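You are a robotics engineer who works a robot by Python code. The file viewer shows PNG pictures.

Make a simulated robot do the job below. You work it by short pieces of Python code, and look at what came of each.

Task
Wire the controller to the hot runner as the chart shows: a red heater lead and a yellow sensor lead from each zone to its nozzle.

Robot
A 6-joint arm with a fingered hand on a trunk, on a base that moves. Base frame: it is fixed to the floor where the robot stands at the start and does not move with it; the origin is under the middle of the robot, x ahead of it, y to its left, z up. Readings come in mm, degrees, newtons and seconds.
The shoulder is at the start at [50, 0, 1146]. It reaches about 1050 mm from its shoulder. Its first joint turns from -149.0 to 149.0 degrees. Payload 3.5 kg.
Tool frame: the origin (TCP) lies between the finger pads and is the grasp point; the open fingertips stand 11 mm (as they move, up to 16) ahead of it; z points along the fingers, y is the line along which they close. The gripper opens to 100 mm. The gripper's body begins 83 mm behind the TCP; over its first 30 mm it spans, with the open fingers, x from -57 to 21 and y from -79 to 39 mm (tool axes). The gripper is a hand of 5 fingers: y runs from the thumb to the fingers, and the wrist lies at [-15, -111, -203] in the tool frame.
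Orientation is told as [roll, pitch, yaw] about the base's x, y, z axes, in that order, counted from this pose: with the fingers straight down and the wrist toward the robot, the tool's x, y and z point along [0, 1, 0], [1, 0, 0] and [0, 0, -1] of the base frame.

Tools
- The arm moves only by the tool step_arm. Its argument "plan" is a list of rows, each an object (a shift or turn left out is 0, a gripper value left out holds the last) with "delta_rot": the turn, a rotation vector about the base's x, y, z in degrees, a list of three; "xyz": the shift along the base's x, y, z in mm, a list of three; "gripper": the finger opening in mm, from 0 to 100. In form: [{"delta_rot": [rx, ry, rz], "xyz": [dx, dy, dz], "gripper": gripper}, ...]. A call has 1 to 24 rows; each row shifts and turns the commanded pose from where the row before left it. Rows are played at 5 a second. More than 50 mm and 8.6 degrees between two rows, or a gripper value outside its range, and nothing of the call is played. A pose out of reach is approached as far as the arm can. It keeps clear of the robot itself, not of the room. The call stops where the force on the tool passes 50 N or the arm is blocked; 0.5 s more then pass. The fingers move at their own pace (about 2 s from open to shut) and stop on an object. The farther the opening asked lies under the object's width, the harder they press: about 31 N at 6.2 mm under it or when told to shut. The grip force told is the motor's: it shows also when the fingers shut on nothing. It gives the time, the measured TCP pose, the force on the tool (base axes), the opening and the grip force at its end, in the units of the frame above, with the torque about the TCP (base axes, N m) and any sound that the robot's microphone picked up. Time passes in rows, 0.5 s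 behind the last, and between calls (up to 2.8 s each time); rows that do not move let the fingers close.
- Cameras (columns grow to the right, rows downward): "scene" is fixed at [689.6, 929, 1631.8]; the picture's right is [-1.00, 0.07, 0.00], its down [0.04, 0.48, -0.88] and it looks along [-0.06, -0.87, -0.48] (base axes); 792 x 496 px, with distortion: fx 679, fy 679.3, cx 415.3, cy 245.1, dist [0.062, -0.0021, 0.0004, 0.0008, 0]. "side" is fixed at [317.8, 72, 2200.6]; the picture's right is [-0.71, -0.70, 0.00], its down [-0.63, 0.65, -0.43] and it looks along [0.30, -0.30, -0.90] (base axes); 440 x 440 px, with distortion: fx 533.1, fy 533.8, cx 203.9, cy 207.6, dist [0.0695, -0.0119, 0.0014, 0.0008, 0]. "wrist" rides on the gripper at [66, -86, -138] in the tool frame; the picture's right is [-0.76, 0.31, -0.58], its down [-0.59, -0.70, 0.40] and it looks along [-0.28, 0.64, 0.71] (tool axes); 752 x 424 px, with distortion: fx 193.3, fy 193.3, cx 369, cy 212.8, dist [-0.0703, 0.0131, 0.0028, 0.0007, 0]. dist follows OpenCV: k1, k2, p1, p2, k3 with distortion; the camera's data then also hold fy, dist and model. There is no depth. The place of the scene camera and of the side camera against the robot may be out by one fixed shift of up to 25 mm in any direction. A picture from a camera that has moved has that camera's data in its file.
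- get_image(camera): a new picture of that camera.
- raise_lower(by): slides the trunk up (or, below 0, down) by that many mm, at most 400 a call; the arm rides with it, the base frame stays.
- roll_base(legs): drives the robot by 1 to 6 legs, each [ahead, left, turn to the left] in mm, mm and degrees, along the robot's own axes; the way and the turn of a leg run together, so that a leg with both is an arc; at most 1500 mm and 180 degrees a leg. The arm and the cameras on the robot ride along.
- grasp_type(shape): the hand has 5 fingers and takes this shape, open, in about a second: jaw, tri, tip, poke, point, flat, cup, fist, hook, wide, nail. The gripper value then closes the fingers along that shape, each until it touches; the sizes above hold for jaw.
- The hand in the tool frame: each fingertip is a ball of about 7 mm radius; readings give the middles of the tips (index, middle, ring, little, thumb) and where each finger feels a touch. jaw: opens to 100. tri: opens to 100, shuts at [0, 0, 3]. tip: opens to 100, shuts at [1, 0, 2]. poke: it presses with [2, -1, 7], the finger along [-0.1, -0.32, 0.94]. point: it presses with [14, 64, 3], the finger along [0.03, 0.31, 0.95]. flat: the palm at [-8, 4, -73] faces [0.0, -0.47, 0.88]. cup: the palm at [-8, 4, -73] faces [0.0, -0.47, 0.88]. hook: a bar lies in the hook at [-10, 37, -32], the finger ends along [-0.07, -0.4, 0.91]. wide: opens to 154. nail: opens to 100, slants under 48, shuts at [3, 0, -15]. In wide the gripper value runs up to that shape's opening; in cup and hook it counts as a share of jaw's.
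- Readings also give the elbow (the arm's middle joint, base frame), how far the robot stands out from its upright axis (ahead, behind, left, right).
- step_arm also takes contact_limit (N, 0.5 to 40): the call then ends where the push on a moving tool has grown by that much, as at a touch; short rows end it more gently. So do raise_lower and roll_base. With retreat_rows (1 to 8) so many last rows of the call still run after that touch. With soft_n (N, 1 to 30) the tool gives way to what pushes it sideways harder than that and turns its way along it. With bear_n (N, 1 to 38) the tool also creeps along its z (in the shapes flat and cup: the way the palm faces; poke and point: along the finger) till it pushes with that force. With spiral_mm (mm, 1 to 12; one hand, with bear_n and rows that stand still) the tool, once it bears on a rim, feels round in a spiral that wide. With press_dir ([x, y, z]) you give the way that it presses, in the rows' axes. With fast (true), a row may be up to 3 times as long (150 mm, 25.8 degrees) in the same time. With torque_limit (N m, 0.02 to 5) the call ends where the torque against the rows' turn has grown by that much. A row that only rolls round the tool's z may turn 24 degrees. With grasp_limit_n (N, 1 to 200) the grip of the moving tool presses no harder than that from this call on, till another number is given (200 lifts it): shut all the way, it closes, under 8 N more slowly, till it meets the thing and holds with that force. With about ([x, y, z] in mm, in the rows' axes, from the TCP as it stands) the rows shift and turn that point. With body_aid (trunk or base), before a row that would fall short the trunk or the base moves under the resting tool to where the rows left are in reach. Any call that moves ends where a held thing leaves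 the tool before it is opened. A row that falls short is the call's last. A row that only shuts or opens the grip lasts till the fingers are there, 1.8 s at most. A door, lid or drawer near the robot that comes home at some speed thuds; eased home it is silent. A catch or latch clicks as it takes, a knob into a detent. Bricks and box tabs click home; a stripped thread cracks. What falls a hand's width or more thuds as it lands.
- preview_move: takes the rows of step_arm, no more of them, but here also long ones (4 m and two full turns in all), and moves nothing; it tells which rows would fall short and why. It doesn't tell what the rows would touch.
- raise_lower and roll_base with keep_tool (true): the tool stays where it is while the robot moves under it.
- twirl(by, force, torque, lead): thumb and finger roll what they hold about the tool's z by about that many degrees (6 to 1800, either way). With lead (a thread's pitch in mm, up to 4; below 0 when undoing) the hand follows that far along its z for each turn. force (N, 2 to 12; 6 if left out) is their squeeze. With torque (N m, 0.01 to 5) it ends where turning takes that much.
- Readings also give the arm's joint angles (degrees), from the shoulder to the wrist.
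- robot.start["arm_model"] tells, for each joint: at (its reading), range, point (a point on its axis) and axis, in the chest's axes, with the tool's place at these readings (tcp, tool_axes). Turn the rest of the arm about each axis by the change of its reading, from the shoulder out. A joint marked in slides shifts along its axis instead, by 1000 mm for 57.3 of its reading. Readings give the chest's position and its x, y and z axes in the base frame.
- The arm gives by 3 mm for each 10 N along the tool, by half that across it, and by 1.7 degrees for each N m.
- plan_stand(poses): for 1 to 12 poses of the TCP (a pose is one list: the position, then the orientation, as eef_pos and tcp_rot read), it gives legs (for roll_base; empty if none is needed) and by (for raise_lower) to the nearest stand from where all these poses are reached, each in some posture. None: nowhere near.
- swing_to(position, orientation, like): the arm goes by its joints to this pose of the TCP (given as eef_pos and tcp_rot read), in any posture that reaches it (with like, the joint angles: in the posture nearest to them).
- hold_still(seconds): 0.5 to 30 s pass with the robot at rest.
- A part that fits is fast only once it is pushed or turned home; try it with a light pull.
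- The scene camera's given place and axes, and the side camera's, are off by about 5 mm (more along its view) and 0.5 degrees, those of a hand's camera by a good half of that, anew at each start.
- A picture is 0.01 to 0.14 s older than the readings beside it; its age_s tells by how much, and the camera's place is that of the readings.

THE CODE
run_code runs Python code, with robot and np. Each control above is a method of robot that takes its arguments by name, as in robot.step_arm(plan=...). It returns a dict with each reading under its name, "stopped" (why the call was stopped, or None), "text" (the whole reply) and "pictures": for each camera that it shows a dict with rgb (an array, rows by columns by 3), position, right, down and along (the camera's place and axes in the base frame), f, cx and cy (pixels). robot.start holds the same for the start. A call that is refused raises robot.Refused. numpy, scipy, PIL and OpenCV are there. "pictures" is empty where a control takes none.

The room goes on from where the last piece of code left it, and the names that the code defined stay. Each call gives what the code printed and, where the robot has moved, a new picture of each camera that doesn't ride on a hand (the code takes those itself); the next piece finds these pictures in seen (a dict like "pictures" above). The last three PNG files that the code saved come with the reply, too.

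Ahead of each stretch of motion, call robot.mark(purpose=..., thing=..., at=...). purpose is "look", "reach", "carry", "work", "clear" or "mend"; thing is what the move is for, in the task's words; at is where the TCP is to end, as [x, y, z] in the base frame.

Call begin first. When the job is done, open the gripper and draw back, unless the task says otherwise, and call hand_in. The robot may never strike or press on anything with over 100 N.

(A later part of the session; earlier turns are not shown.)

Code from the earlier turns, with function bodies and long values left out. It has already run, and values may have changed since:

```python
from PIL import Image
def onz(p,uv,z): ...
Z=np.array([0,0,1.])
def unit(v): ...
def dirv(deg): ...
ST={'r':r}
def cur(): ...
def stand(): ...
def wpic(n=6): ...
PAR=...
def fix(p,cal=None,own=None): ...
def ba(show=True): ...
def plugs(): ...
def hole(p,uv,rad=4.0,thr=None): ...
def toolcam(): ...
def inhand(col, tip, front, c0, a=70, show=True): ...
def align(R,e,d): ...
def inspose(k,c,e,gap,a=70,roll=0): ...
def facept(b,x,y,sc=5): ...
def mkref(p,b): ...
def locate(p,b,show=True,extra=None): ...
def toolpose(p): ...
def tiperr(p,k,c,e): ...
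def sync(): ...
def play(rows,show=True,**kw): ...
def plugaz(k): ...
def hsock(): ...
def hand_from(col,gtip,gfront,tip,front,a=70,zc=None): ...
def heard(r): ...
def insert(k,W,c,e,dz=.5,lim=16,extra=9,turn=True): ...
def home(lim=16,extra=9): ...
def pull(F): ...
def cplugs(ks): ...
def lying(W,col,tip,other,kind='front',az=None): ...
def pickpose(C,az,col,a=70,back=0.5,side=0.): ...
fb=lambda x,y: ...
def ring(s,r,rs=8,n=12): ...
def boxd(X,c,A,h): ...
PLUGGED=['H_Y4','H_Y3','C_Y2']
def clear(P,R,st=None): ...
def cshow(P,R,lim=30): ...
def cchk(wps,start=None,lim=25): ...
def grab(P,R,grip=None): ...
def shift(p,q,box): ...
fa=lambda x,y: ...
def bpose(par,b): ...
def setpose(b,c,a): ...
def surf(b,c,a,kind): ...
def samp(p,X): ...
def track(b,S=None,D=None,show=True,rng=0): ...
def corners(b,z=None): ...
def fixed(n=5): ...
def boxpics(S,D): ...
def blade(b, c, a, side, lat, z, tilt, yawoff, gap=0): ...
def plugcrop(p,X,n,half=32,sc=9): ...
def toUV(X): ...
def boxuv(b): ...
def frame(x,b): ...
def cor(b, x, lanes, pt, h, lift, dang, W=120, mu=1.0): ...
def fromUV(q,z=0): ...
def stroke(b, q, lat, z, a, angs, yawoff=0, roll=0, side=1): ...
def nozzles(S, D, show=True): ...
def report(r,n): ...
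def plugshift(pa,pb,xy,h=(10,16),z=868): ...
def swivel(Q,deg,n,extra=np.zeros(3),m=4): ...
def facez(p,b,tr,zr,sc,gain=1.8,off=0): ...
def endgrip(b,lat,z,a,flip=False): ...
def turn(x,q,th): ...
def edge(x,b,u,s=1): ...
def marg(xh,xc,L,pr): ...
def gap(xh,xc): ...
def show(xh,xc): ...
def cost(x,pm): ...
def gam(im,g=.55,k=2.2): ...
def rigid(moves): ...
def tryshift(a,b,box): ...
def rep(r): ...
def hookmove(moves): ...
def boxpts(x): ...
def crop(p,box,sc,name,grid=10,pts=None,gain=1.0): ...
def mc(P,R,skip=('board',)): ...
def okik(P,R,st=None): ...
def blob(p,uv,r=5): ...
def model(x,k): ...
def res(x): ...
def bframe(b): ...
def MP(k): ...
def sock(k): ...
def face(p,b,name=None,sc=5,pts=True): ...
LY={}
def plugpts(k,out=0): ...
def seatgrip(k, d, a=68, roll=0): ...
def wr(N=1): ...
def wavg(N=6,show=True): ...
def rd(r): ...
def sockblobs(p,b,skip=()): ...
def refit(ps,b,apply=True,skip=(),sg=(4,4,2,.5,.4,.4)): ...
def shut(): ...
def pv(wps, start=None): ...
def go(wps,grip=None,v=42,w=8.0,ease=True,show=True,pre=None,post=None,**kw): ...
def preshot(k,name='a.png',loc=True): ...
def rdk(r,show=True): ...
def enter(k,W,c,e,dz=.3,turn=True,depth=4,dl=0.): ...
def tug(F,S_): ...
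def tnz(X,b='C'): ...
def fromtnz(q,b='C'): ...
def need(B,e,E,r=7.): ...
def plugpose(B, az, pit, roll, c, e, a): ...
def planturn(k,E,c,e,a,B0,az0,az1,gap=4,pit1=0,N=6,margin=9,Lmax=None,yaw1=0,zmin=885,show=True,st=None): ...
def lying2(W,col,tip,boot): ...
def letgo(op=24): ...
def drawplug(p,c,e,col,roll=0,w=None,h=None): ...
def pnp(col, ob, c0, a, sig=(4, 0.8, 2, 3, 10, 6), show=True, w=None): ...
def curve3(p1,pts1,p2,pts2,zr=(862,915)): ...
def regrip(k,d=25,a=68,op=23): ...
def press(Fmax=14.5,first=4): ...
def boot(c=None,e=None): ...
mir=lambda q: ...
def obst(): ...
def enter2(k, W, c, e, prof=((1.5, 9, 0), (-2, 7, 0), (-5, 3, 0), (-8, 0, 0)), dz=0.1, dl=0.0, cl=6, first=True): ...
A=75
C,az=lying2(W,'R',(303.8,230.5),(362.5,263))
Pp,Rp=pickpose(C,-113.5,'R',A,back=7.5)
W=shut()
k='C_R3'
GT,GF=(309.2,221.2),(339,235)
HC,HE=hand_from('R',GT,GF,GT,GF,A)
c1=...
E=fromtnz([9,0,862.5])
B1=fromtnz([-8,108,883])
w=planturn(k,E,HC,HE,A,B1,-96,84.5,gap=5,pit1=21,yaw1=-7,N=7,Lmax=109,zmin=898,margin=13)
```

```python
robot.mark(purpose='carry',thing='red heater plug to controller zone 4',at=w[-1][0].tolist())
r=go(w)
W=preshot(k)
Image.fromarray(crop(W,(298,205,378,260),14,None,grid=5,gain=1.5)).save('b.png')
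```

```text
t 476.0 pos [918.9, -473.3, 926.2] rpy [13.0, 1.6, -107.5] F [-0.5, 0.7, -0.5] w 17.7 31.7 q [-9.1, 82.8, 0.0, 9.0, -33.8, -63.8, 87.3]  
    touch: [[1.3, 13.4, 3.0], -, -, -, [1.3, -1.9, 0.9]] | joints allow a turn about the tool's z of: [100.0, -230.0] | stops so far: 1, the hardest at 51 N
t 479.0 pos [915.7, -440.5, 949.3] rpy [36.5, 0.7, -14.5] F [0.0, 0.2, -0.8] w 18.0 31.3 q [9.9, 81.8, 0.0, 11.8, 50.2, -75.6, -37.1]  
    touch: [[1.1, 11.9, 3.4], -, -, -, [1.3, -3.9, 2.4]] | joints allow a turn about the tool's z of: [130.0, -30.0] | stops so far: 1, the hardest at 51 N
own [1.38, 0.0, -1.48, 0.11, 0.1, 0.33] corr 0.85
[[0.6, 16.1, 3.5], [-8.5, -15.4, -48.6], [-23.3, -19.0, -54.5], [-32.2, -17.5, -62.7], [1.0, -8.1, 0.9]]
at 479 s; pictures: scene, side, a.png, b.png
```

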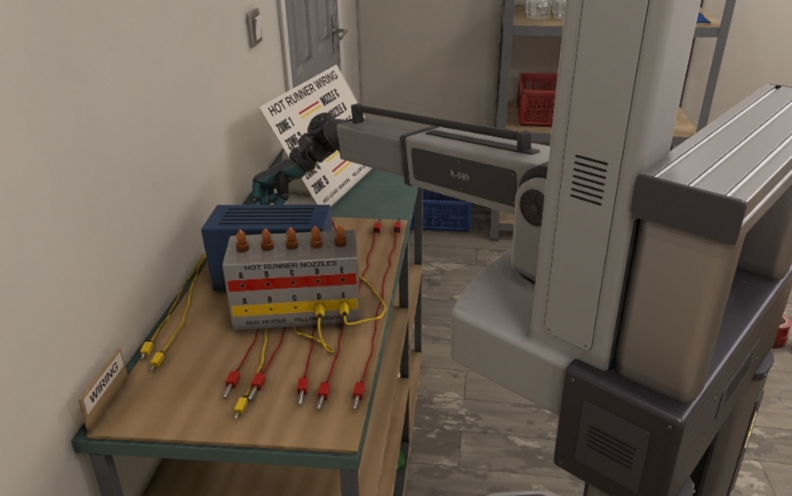

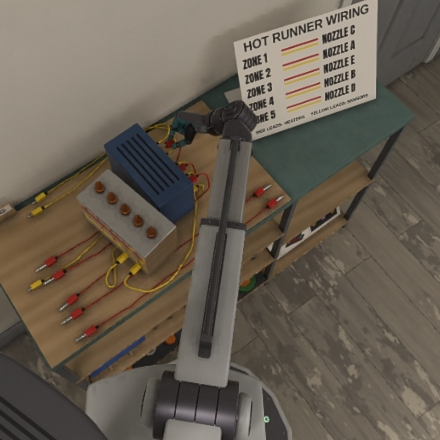

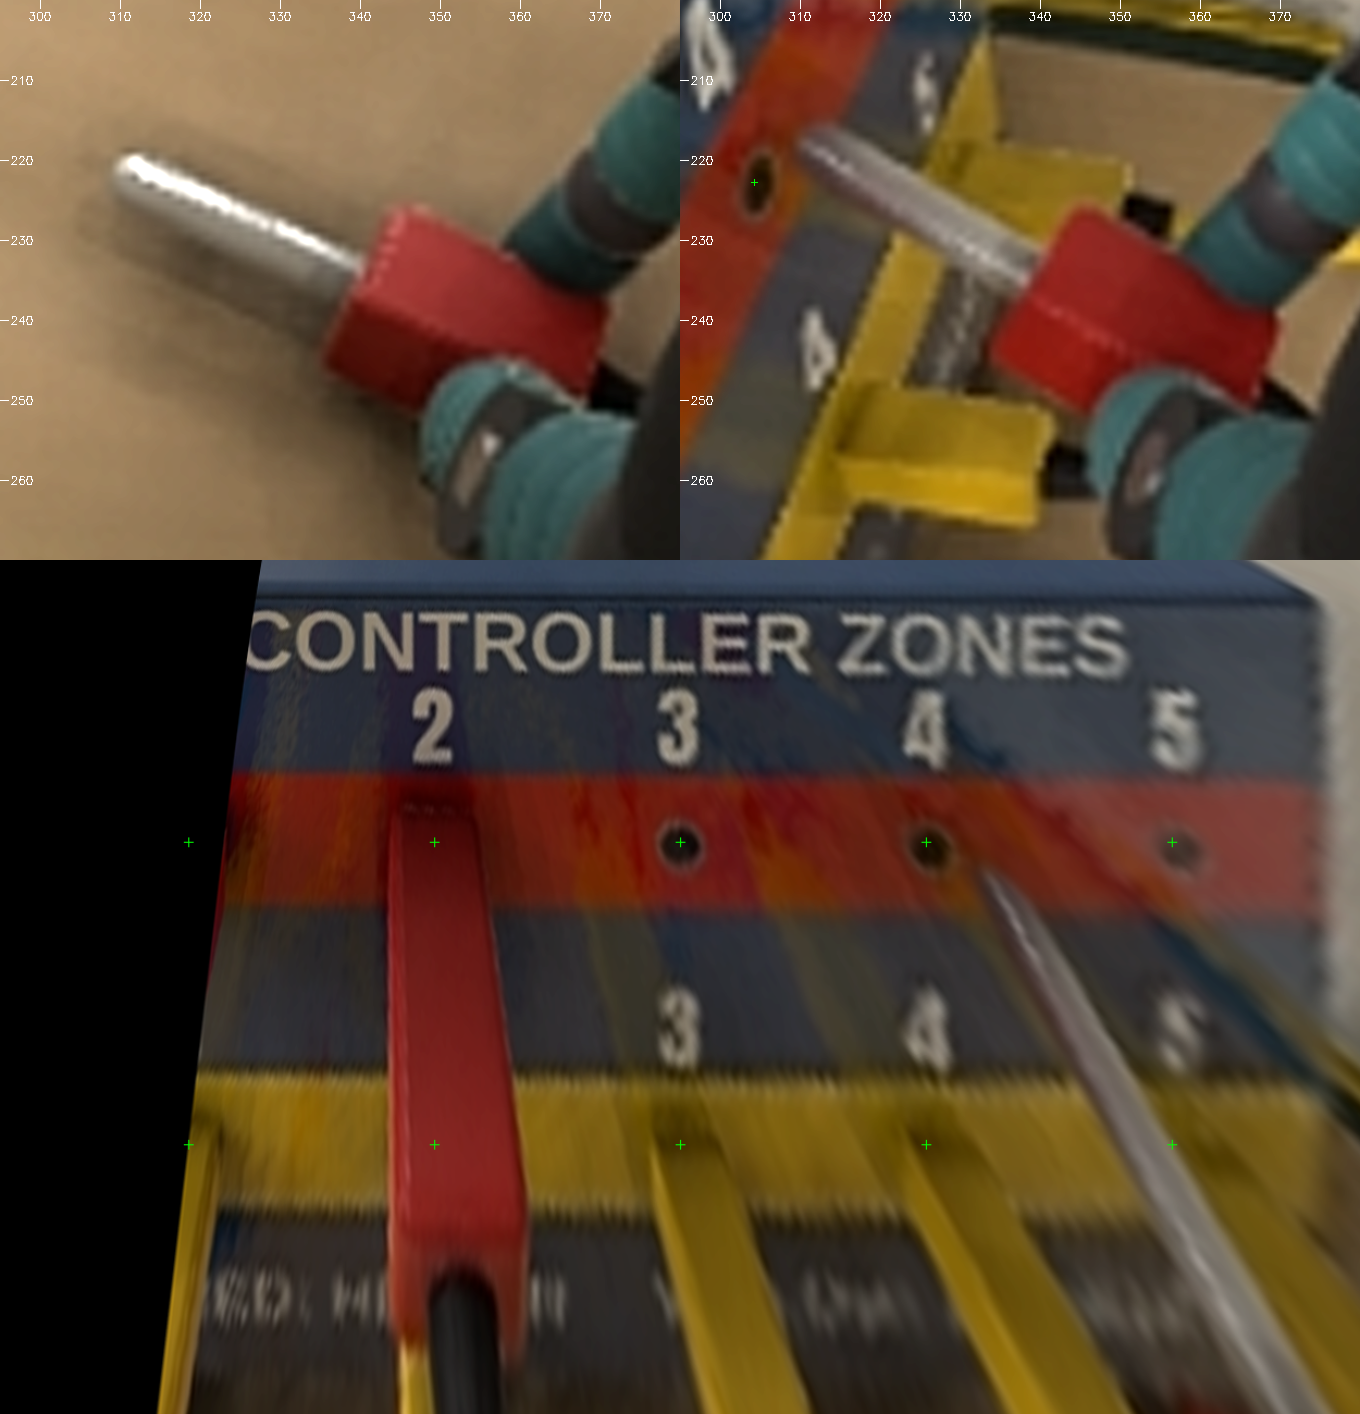

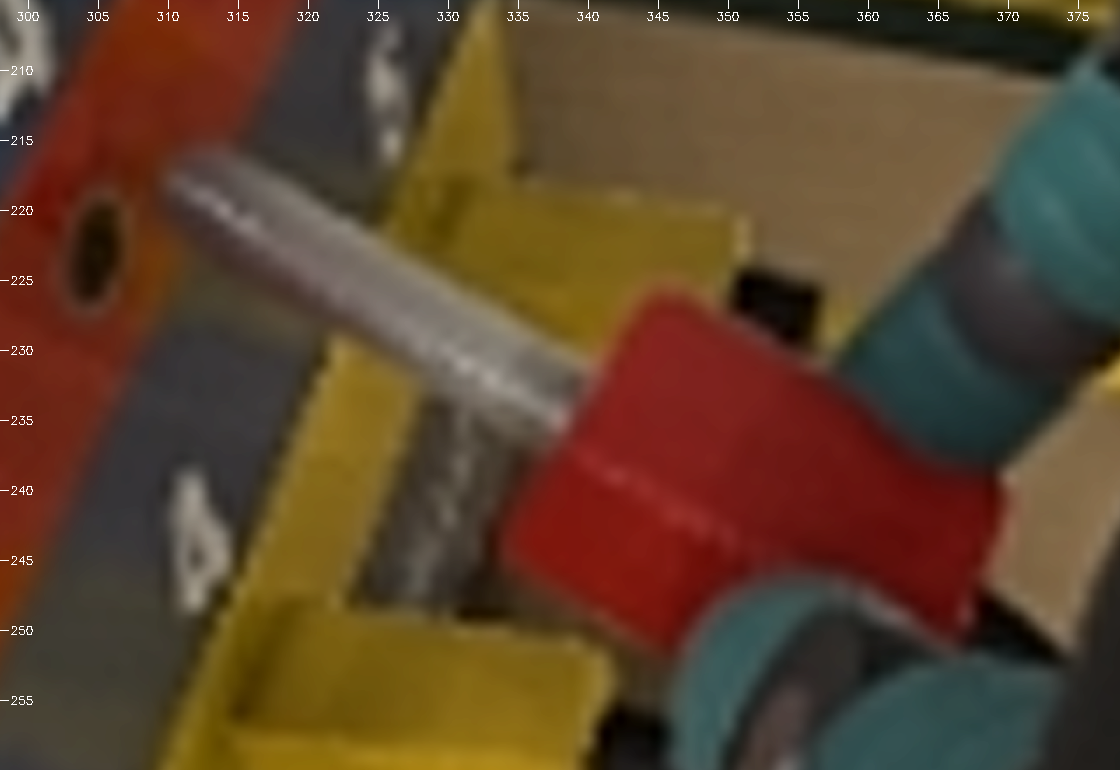

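```python
W['own']=None
refit([W],'C',skip=('C_R0','C_R1','C_Y0','C_Y1','C_Y2','C_Y3','C_Y4'))
print({kk:round(float(v),2) for kk,v in PAR.items() if kk[0]=='C'})
locate(W,'C')
face(W,'C','a.png')
c2,e2,r2=pnp('R',{0:(345,224.8),2:(338.3,237.2),3:(333.3,244.3),4:(370,239.5),6:(366.5,251.3),8:(310,217.3)},c1+[0,-1.5,0],A,sig=(2,.8,1,3,8,6))
HC2,HE2=hand_from('R',GT,GF,(310,217.3),(339,234.3),A)
tiperr(W,k,c2,e2);tiperr(W,k,HC2,HE2)
```

```text
[['C_R2', 'C_R3', 'C_R4']] d [-0.02, 0.25, -0.74, 0.12, 0.17, -0.0] res [ 0.2 -0.3 -0.2  0.2  0.   0.3] | centre [ 891.9 -331. ] az -96.2 moved 42.1
{'Cx': 886.03, 'Cy': -384.91, 'Ca': -96.19, 'Cw': 237.95, 'Cd': 108.48, 'Ct': 1007.74, 'Cb': 865.29, 'Cs': 45.24, 'CzR': 963.23, 'CzY': 907.69, 'Ck': -1.24, 'Cp': 0.52}
own [-0.05, 0.03, -1.33, 0.13, 0.02, -0.3] corr 0.86
fwd,lat,up,yaw,pitch,roll [ 0.9  0.8 -0.4  1.1  4.   6. ] sd [0.2 0.5 0.8 1.1 1.7 2.5] res [ 0.4 -1.5  0.1 -1.  -1.3  1.   1.8 -0.6 -0.3  1.9 -0.3  0.4] c [6.  4.8 7.8] tip [49.2  5.6 16.2]
c0 [5.6 5.  6.2] len 29.3 finger mid y 4.000000000000001
fwd,lat,up,yaw,pitch [ 0.7 -0.4 -0.1  2.4  0.6] res [ 0.   0.3  0.1 -0.6] c [6.5 4.2 5.8] tip [49.1  6.1 16.7]
C_R3 tip: right 3.37 up 4.42 gap 5.02 | axis right 9.2 up 25.1 deg
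C_R3 tip: right 3.86 up 3.91 gap 4.86 | axis right 10.8 up 21.9 deg
at 479 s; pictures: a.png
```

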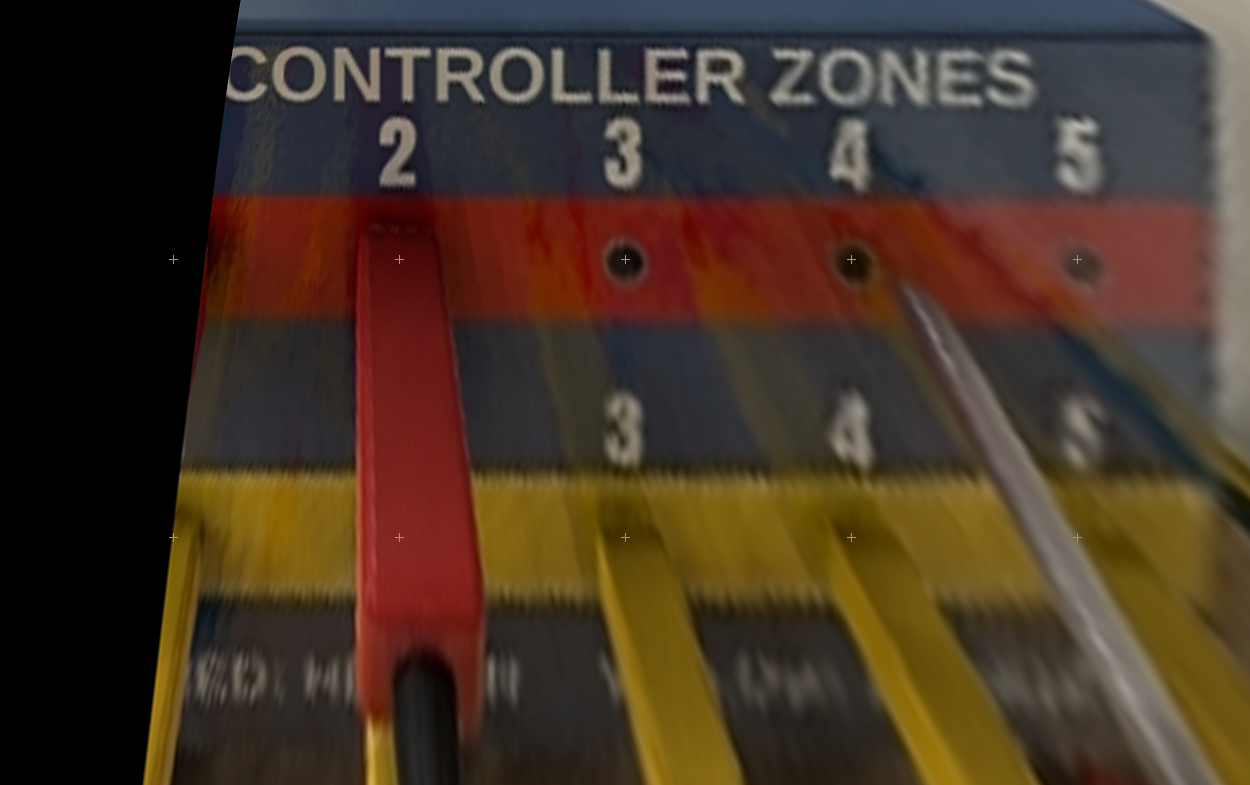

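```python
HC,HE=(c2+HC2)/2,unit(e2*.6+HE2*.4)
tiperr(W,k,HC,HE);ownL=W['own'].copy()
refit([W],'C',skip=('C_R0','C_R1','C_Y0','C_Y1','C_Y2','C_Y3','C_Y4'),sg=(.3,.3,.1,.2,.1,.1));print(W['own']);tiperr(W,k,HC,HE);ownR=W['own'].copy()
X,n=sock(k);print(tnz(X))
for g,p,yw in ((5,23,-9),(1,17,-6),(-1.5,13,-4.5),(-4,9,-3),(-7,5.5,-2),(-10,3.5,-1),(-14,2,-.5),(-20,1,0),(-25,0,0),(-30,0,0)):
    d=dirv(PAR['Ca']+180+yw)*np.cos(np.radians(p))+Z*np.sin(np.radians(p));B=X-d*(g+66.5);print(g,p,tnz(B).round(1),round(need(B,d,E),1),round(need(B,d,E,0),1))
P,R=cur();print(need(boot(),R@HE,E))
```

```text
C_R3 tip: right 3.50 up 4.42 gap 5.01 | axis right 9.8 up 23.8 deg
[['C_R2', 'C_R3', 'C_R4']] d [-0.0, 0.0, -0.0, 0.02, 0.01, -0.0] res [ 0.2 -0.2 -0.2  0.1  0.   0.3] | centre [ 891.9 -331. ] az -96.2 moved 42.1
[ 0.  -0.  -0.3 -0.   0.   0. ]
C_R3 tip: right 3.31 up 5.29 gap 4.91 | axis right 9.6 up 23.7 deg
[ 45.8   0.3 962.3]
5 23 [ 35.5  65.3 934.3] 106.5 100.3
1 17 [ 39.1  64.5 942.5] 113.5 106.8
-1.5 13 [ 40.9  63.4 947.7] 117.6 110.6
-4 9 [ 42.6  61.9 952.5] 121.4 114.0
-7 5.5 [ 43.8  59.4 956.6] 124.0 116.3
-10 3.5 [ 44.9  56.6 958.8] 124.8 117.1
-14 2 [ 45.4  52.7 960.4] 124.4 116.7
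-20 1 [ 45.8  46.7 961.5] 122.5 115.2
-25 0 [ 45.8  41.8 962.3] 121.1 114.0
-30 0 [ 45.8  36.8 962.3] 119.0 112.2
108.55631982038521
at 479 s; pictures: none, as the robot has not moved
```

```python
W['own']=(ownL+ownR)/2
ok=enter2(k,W,HC,HE,prof=((2,20,-7),(-3,17,-5.5),(-5.5,11,-3.5)),dz=0,cl=5);print(ok,ST['r']['force'])
W2=wpic(4);Image.fromarray(crop(W2,(298,205,378,260),14,None,grid=5,gain=1.7)).save('a.png')
```

```text
C_R3 tip: right 3.41 up 4.84 gap 4.96 | axis right 9.7 up 23.8 deg
depth 6.1 axial -1.2 side -1.1 up -0.8 yaw@pin -0.081 tips [0.6, 16.1, 3.5] [1.0, -8.1, 0.9] [] 
True [-1.0, 1.3, -0.8]
at 481 s; pictures: scene, side, a.png
```

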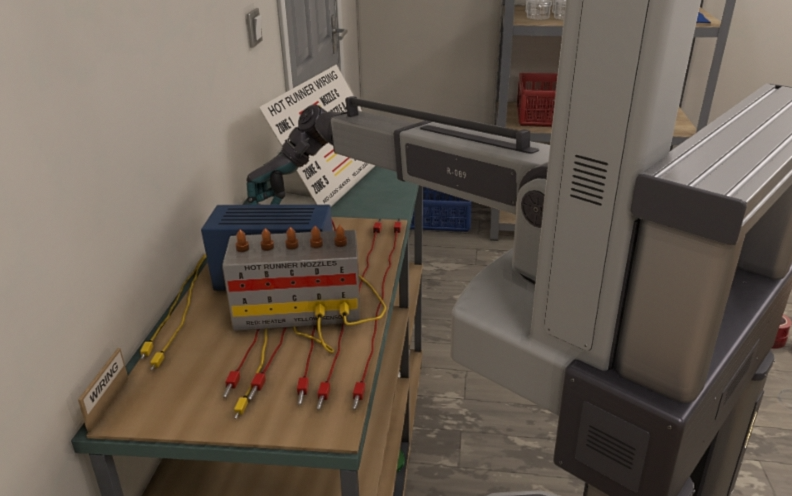

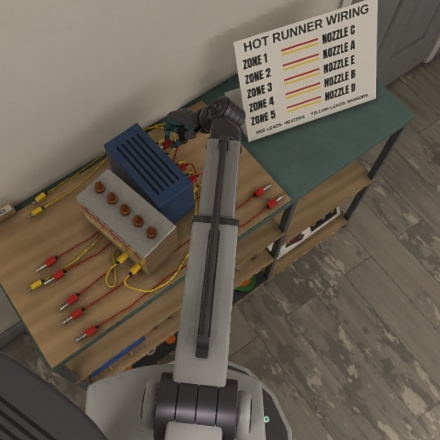

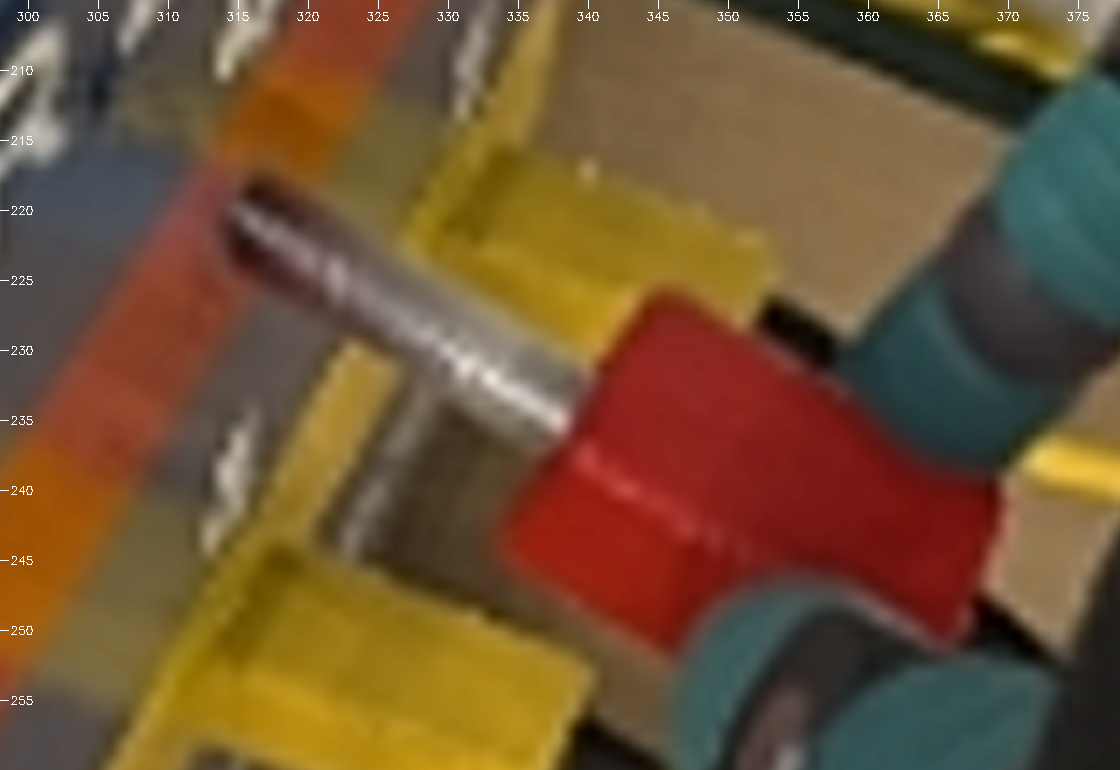

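```python
W2['own']=W['own'].copy()
ok=enter2(k,W2,HC,HE,prof=((-9.5,6,-2),(-15,3,-1),(-21,1,0)),dz=0,cl=9);print(ok,ST['r']['force'])
W3=wpic(4);Image.fromarray(crop(W3,(298,205,378,260),14,None,grid=5,gain=1.7)).save('a.png')
```

```text
C_R3 tip: right 0.58 up -1.85 gap -5.84 | axis right 3.5 up 11.6 deg
depth 11.5 axial 1.4 side -1.5 up -3.4 yaw@pin -0.079 tips [1.5, 15.3, 2.6] [1.3, -9.2, 2.5] [] STOP
False [-1.6, -1.2, -3.4]
at 483 s; pictures: scene, side, a.png
```

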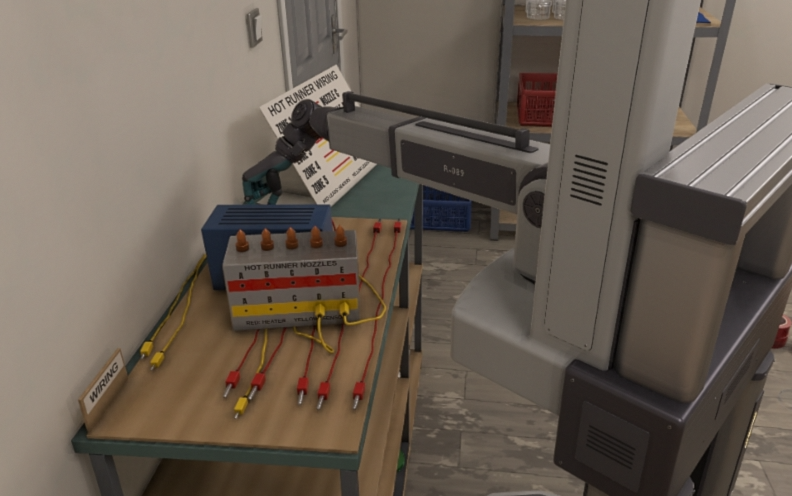

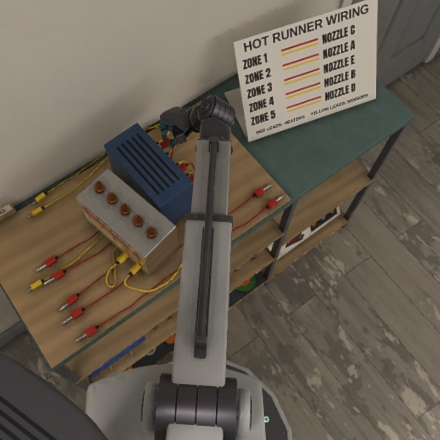

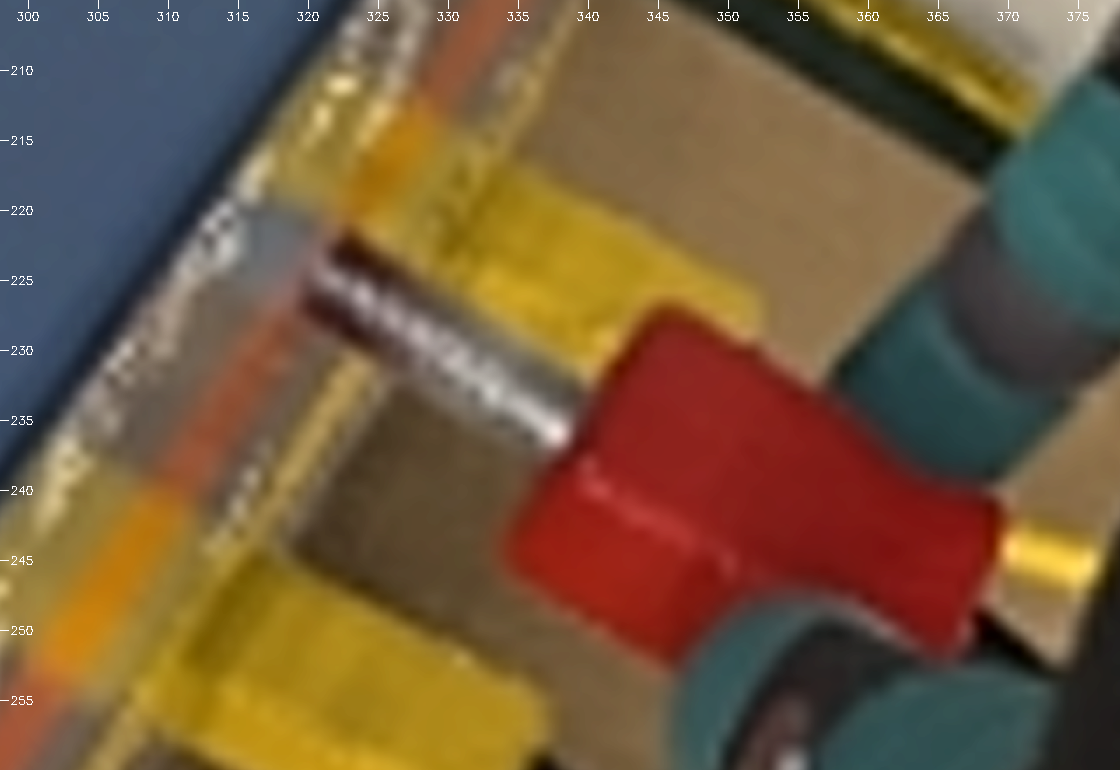

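```python
print(ST['r']['stopped'])
W3['own']=W['own'].copy()
c3,e3,r3=pnp('R',{0:(345.3,226.2),2:(338.6,238),3:(333.5,245),4:(370,241),6:(366,252.5)},c2,A,sig=(1.5,.8,1.2,3,6,6))
ok=enter2(k,W3,HC,HE,prof=((-13,1,0),(-17,0,0),(-22,0,0)),dz=1.0,dl=.7,cl=11);print(ok,ST['r']['force'],ST['r']['stopped'])
W4=wpic(4);Image.fromarray(crop(W4,(298,205,378,260),14,None,grid=5,gain=1.7)).save('a.png')
```

```text
stopped in row 6: the force on the tool changed by as much as was asked; the commanded pose now lies on the row's line, as far along as the tool got
fwd,lat,up,yaw,pitch,roll [-0.6  0.  -1.6  1.2  3.5  5.4] sd [0.3 0.6 0.9 1.4 2.3 2.5] res [-0.  -1.9 -0.3 -0.4 -1.3  1.4  1.7 -1.3  0.1  1.6] c [5.1 4.8 9.2] tip [48.2  5.8 18. ]
C_R3 tip: right 0.09 up -0.42 gap -11.71 | axis right 0.6 up 2.6 deg
depth 20.1 axial 6.7 side -0.1 up -5.3 yaw@pin -0.112 tips [1.5, 15.3, 2.6] [0.4, -8.9, 2.2] [] 
False [-0.8, -6.6, -5.3] None
at 484 s; pictures: scene, side, a.png
```

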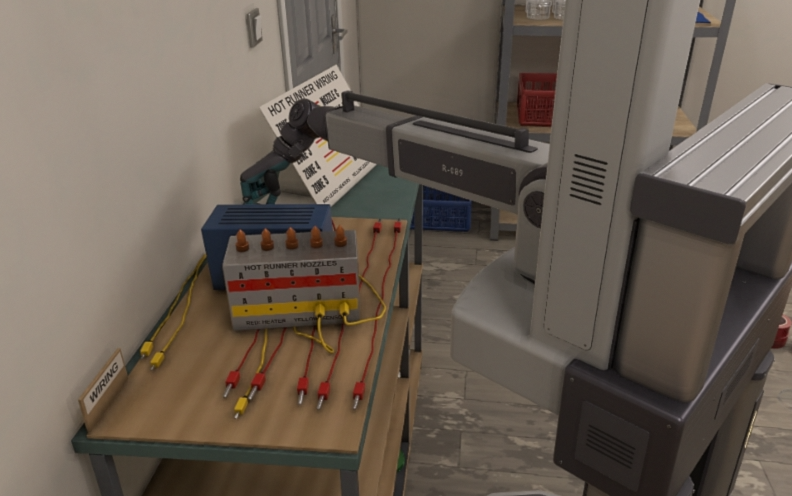

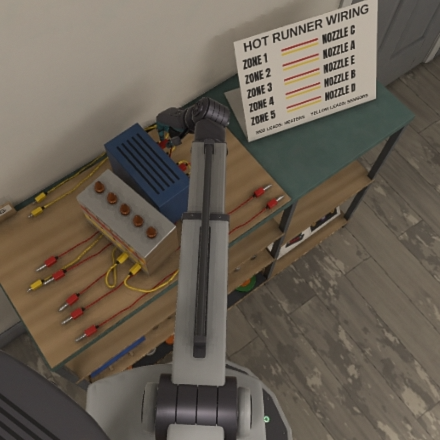

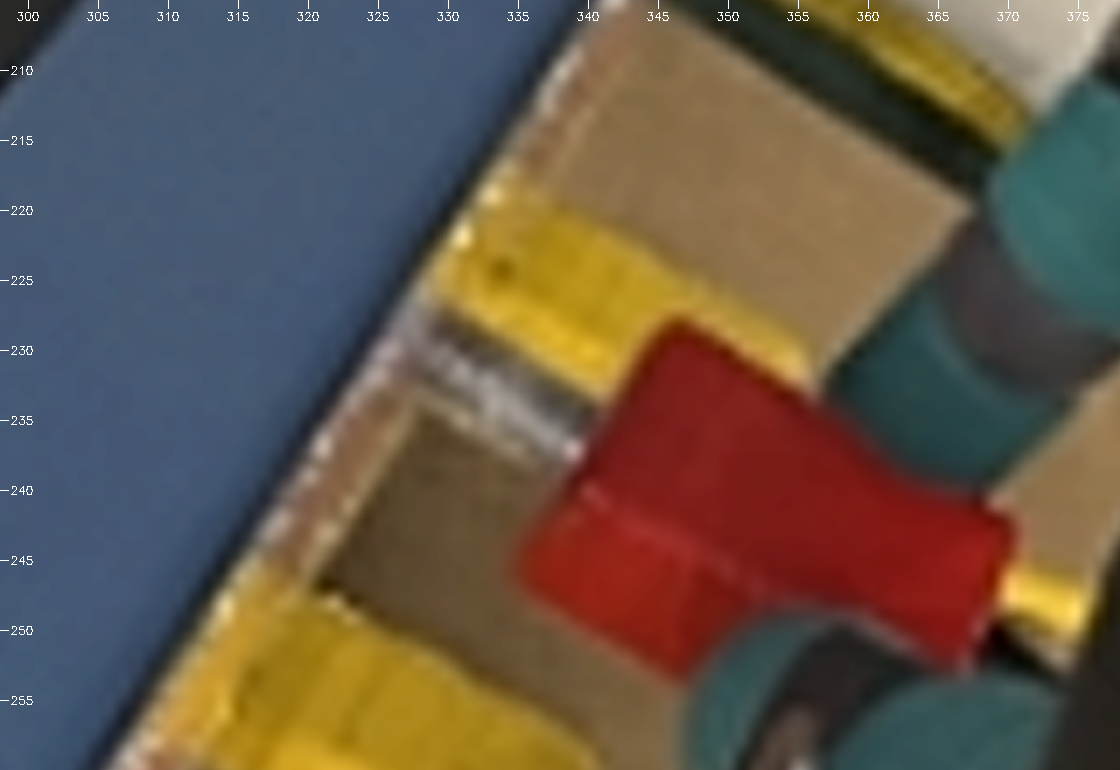

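```python
r=ST['r'];print(r['text']);t_=np.cross(Z,n);M=np.array(r['moment']);print('about t',M@t_,'about n',M@n,'z',M[2],'; nose-up sign check',np.cross(n*0.017,-Z*5)@t_)
Image.fromarray(crop(W4,(240,150,500,424),4,None,grid=20,gain=1.7)).save('a.png')
S,D=fixed(8);Image.fromarray(crop(D,(140,105,220,200),11,None,grid=10,gain=1.5)).save('b.png')
```

```text
t: 484.1
eef_pos: [924.0, -421.3, 967.9]
tcp_rot: [12.3, -0.8, -4.6]
force: [-0.8, -6.6, -5.3]
moment: [-0.03, 0.01, -0.11]
grip_width: 16.9
grasp_force: 31.3
shape: tip
fingertips: [[1.5, 15.3, 2.6], [-8.5, -15.4, -48.6], [-23.3, -19.0, -54.5], [-32.2, -17.5, -62.7], [0.4, -8.9, 2.2]]
touch: [[1.4, 11.0, 3.3], -, -, -, [-1.1, -5.8, 1.5]]
joint angles: [4.0, 86.3, 0.0, 9.3, 36.0, -67.9, -47.9]
elbow: [739.5, -396.8, 1171.3]
joints allow a turn about the tool's z of: [150.0, -30.0]
trunk travel left (down, up): [-699.0, 11.0]
robot x, y, heading: [345.4, 40.5, -44.0]
stands out: [808.0, 320.0, 315.0, 310.0]
chest position: [340.5, 41.3, 1203.5]
chest axes: [[0.7183, -0.6957, -0.0004], [0.6957, 0.7183, -0.0001], [0.0004, -0.0002, 1.0]]
stops so far: 1, the hardest at 51 N
about t -0.030904102242120875 about n -0.005697951870433504 z -0.11 ; nose-up sign check 0.08499298425817498
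at 484 s; pictures: a.png, b.png
```

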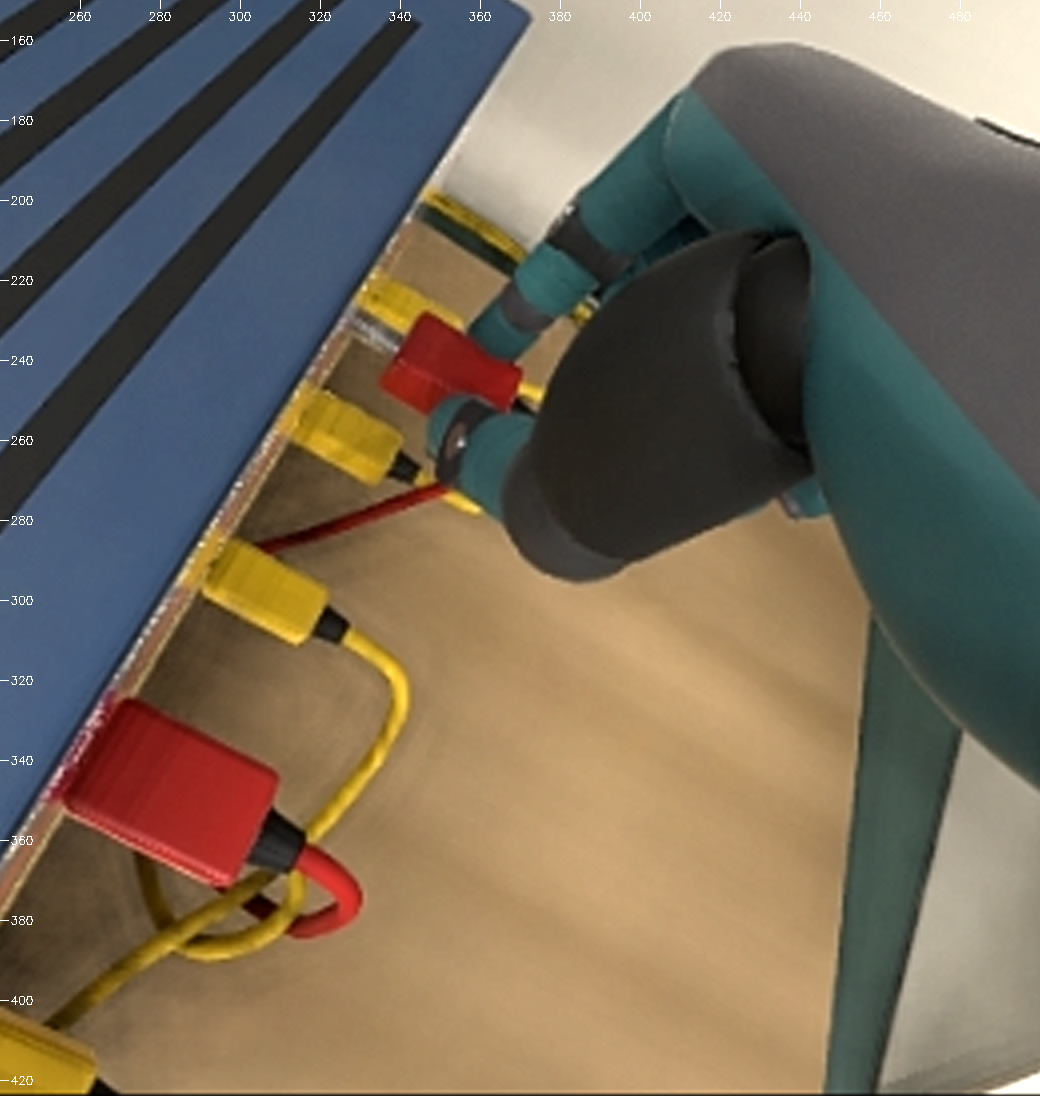

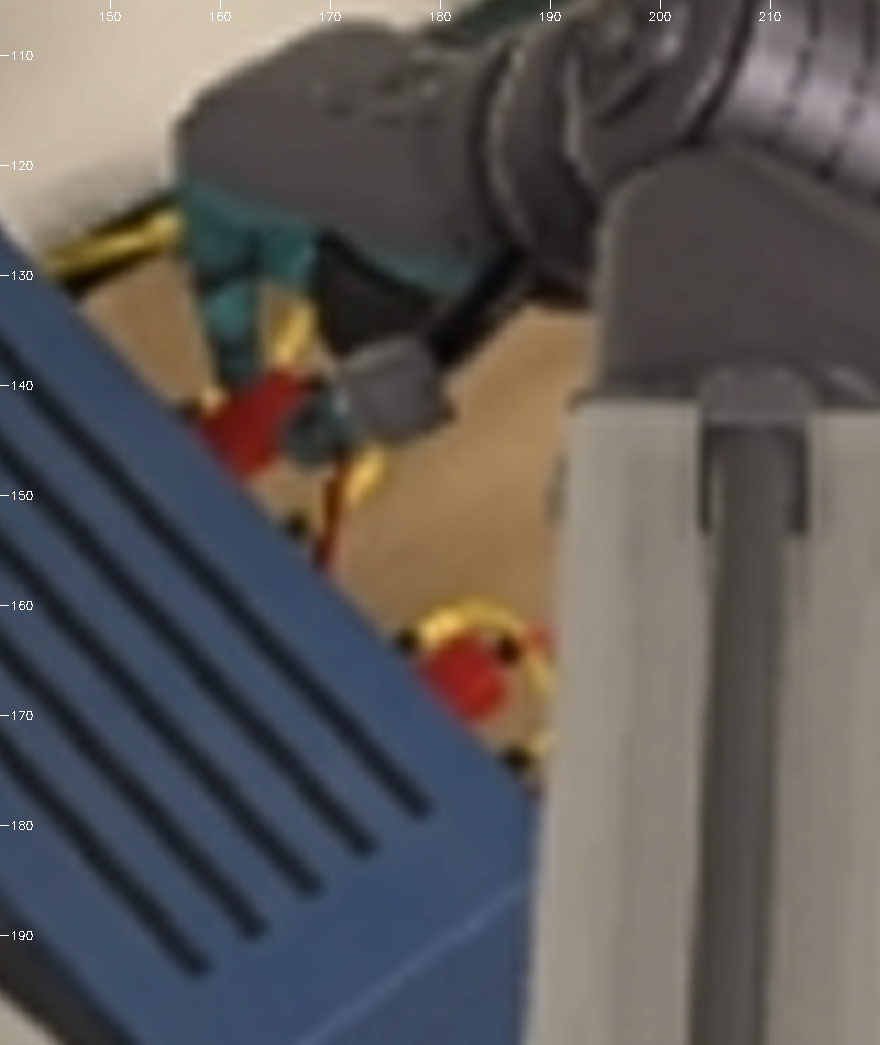

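```python
I=ST['ins'];y=I['y']
r=play([{'xyz':(-n*2.5-y*.8-Z*.2).tolist()}]*3,show=False,contact_limit=10);F,S_,My,dep=rdk(r);print(r['stopped'])
W4=wpic(4);Image.fromarray(crop(W4,(308,205,388,260),14,None,grid=5,gain=1.7)).save('a.png')
```

```text
depth 25.9 axial 10.2 side 4.5 up -2.9 yaw@pin -0.028 tips [1.5, 15.3, 2.6] [-1.5, -9.1, 1.6] [] 
None
at 485 s; pictures: scene, side, a.png
```

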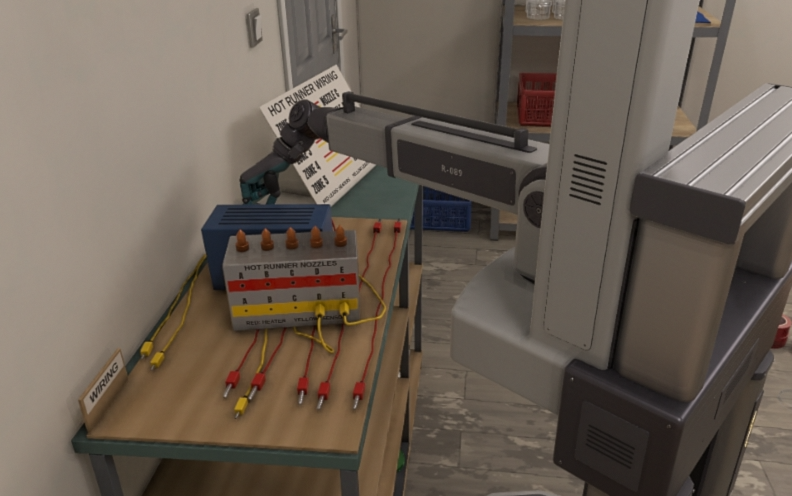

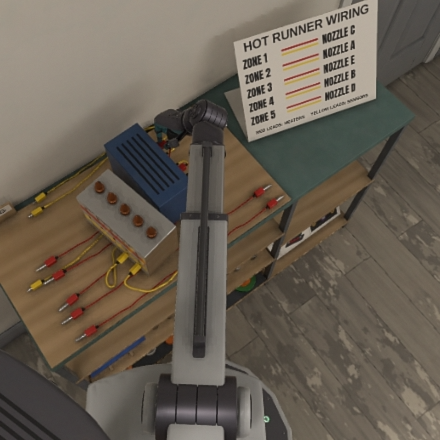

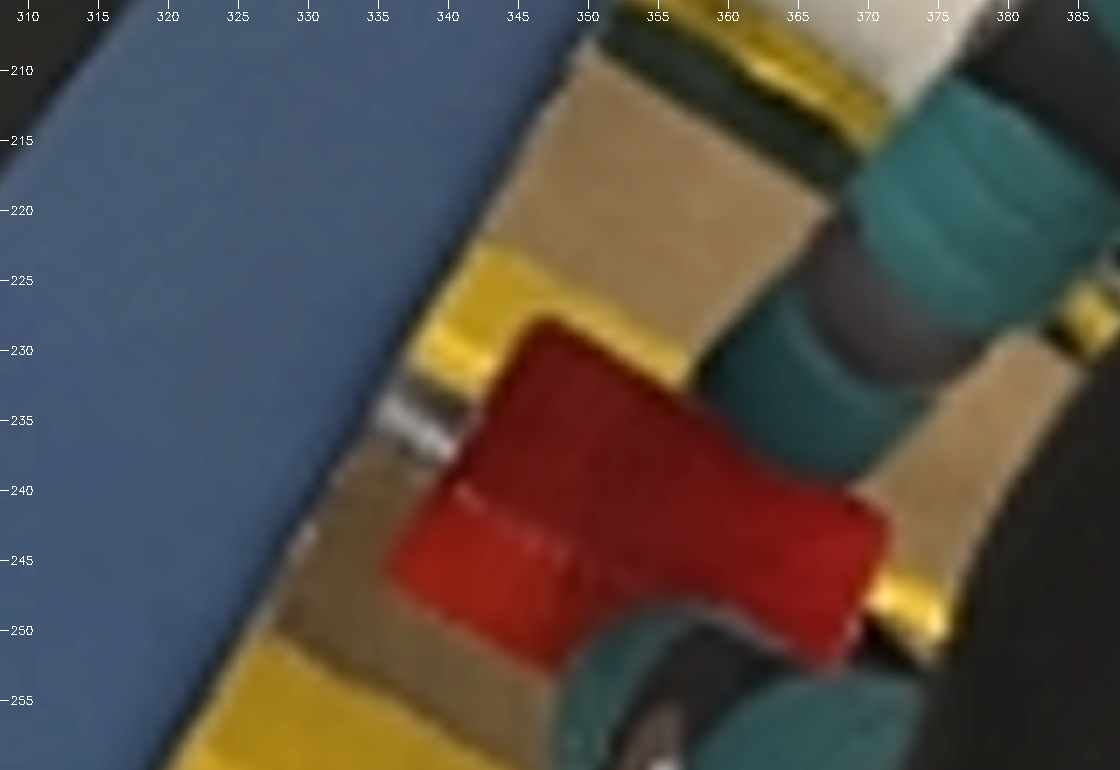

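```python
for i in range(5):
    lat=1.2 if S_<6.5 else 0.
    r=play([{'xyz':(-n*2.4-y*lat).tolist()}],show=False);F,S_,My,dep=rdk(r)
    if heard(r) or F>15.5: break
W4=wpic(4);Image.fromarray(crop(W4,(308,205,388,260),14,None,grid=5,gain=1.7)).save('a.png')
```

```text
depth 27.4 axial 11.8 side 6.2 up -0.4 yaw@pin 0.038 tips [1.5, 15.3, 2.6] [-1.5, -9.1, 1.6] [] 
depth 29.3 axial 12.0 side 8.2 up -0.4 yaw@pin 0.053 tips [0.9, 16.1, 3.6] [-1.1, -8.5, 1.5] [] 
depth 30.5 axial 12.4 side 7.8 up -0.9 yaw@pin 0.010 tips [0.4, 15.9, 3.1] [-1.1, -8.5, 1.5] ['heard: snap']
at 487 s; pictures: scene, side, a.png
```

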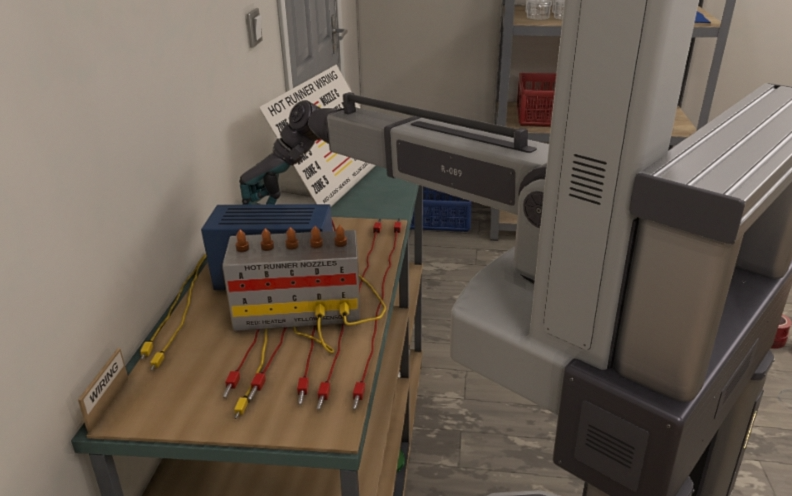

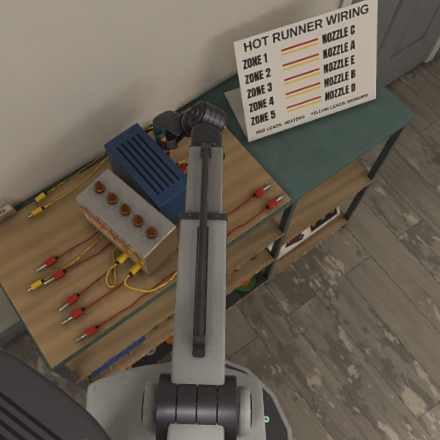

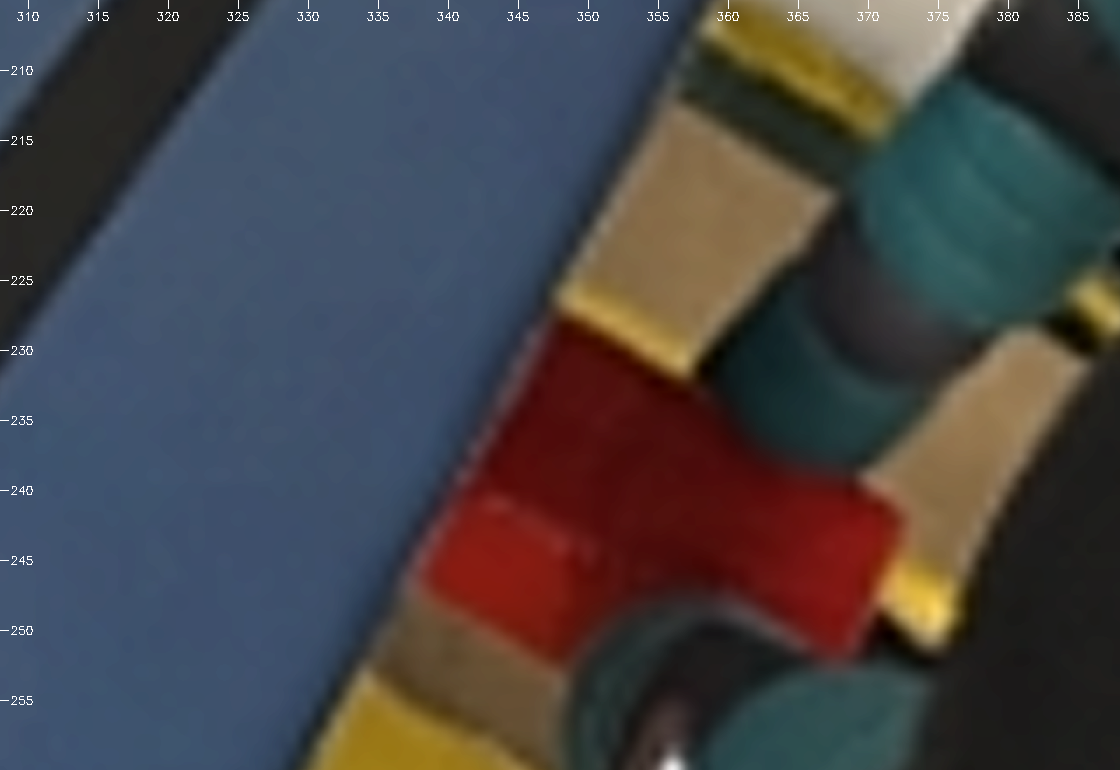

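```python
ok=tug(F,S_);print('holds',ok)
if ok:
    robot.mark(purpose='clear',thing='red heater plug in controller zone 4',at=(cur()[0]+Z*25).tolist())
    P,R=letgo(27);PLUGGED.append('C_R3')
W4=wpic(4);Image.fromarray(crop(W4,(240,150,500,424),4,None,grid=20,gain=1.7)).save('a.png')
S,D=fixed(10);Image.fromarray(crop(D,(100,150,300,350),6,None,grid=10,gain=1.4)).save('b.png')
Image.fromarray(crop(S,(280,205,420,420),6,None,grid=10,gain=1.4)).save('c.png')
```

```text
depth 29.2 axial -4.5 side -1.5 up -3.6 yaw@pin -0.010 tips [0.9, 13.9, 3.4] [1.0, -9.8, 2.1] [] 
holds True
at 489 s; pictures: scene, side, a.png, b.png, c.png
```

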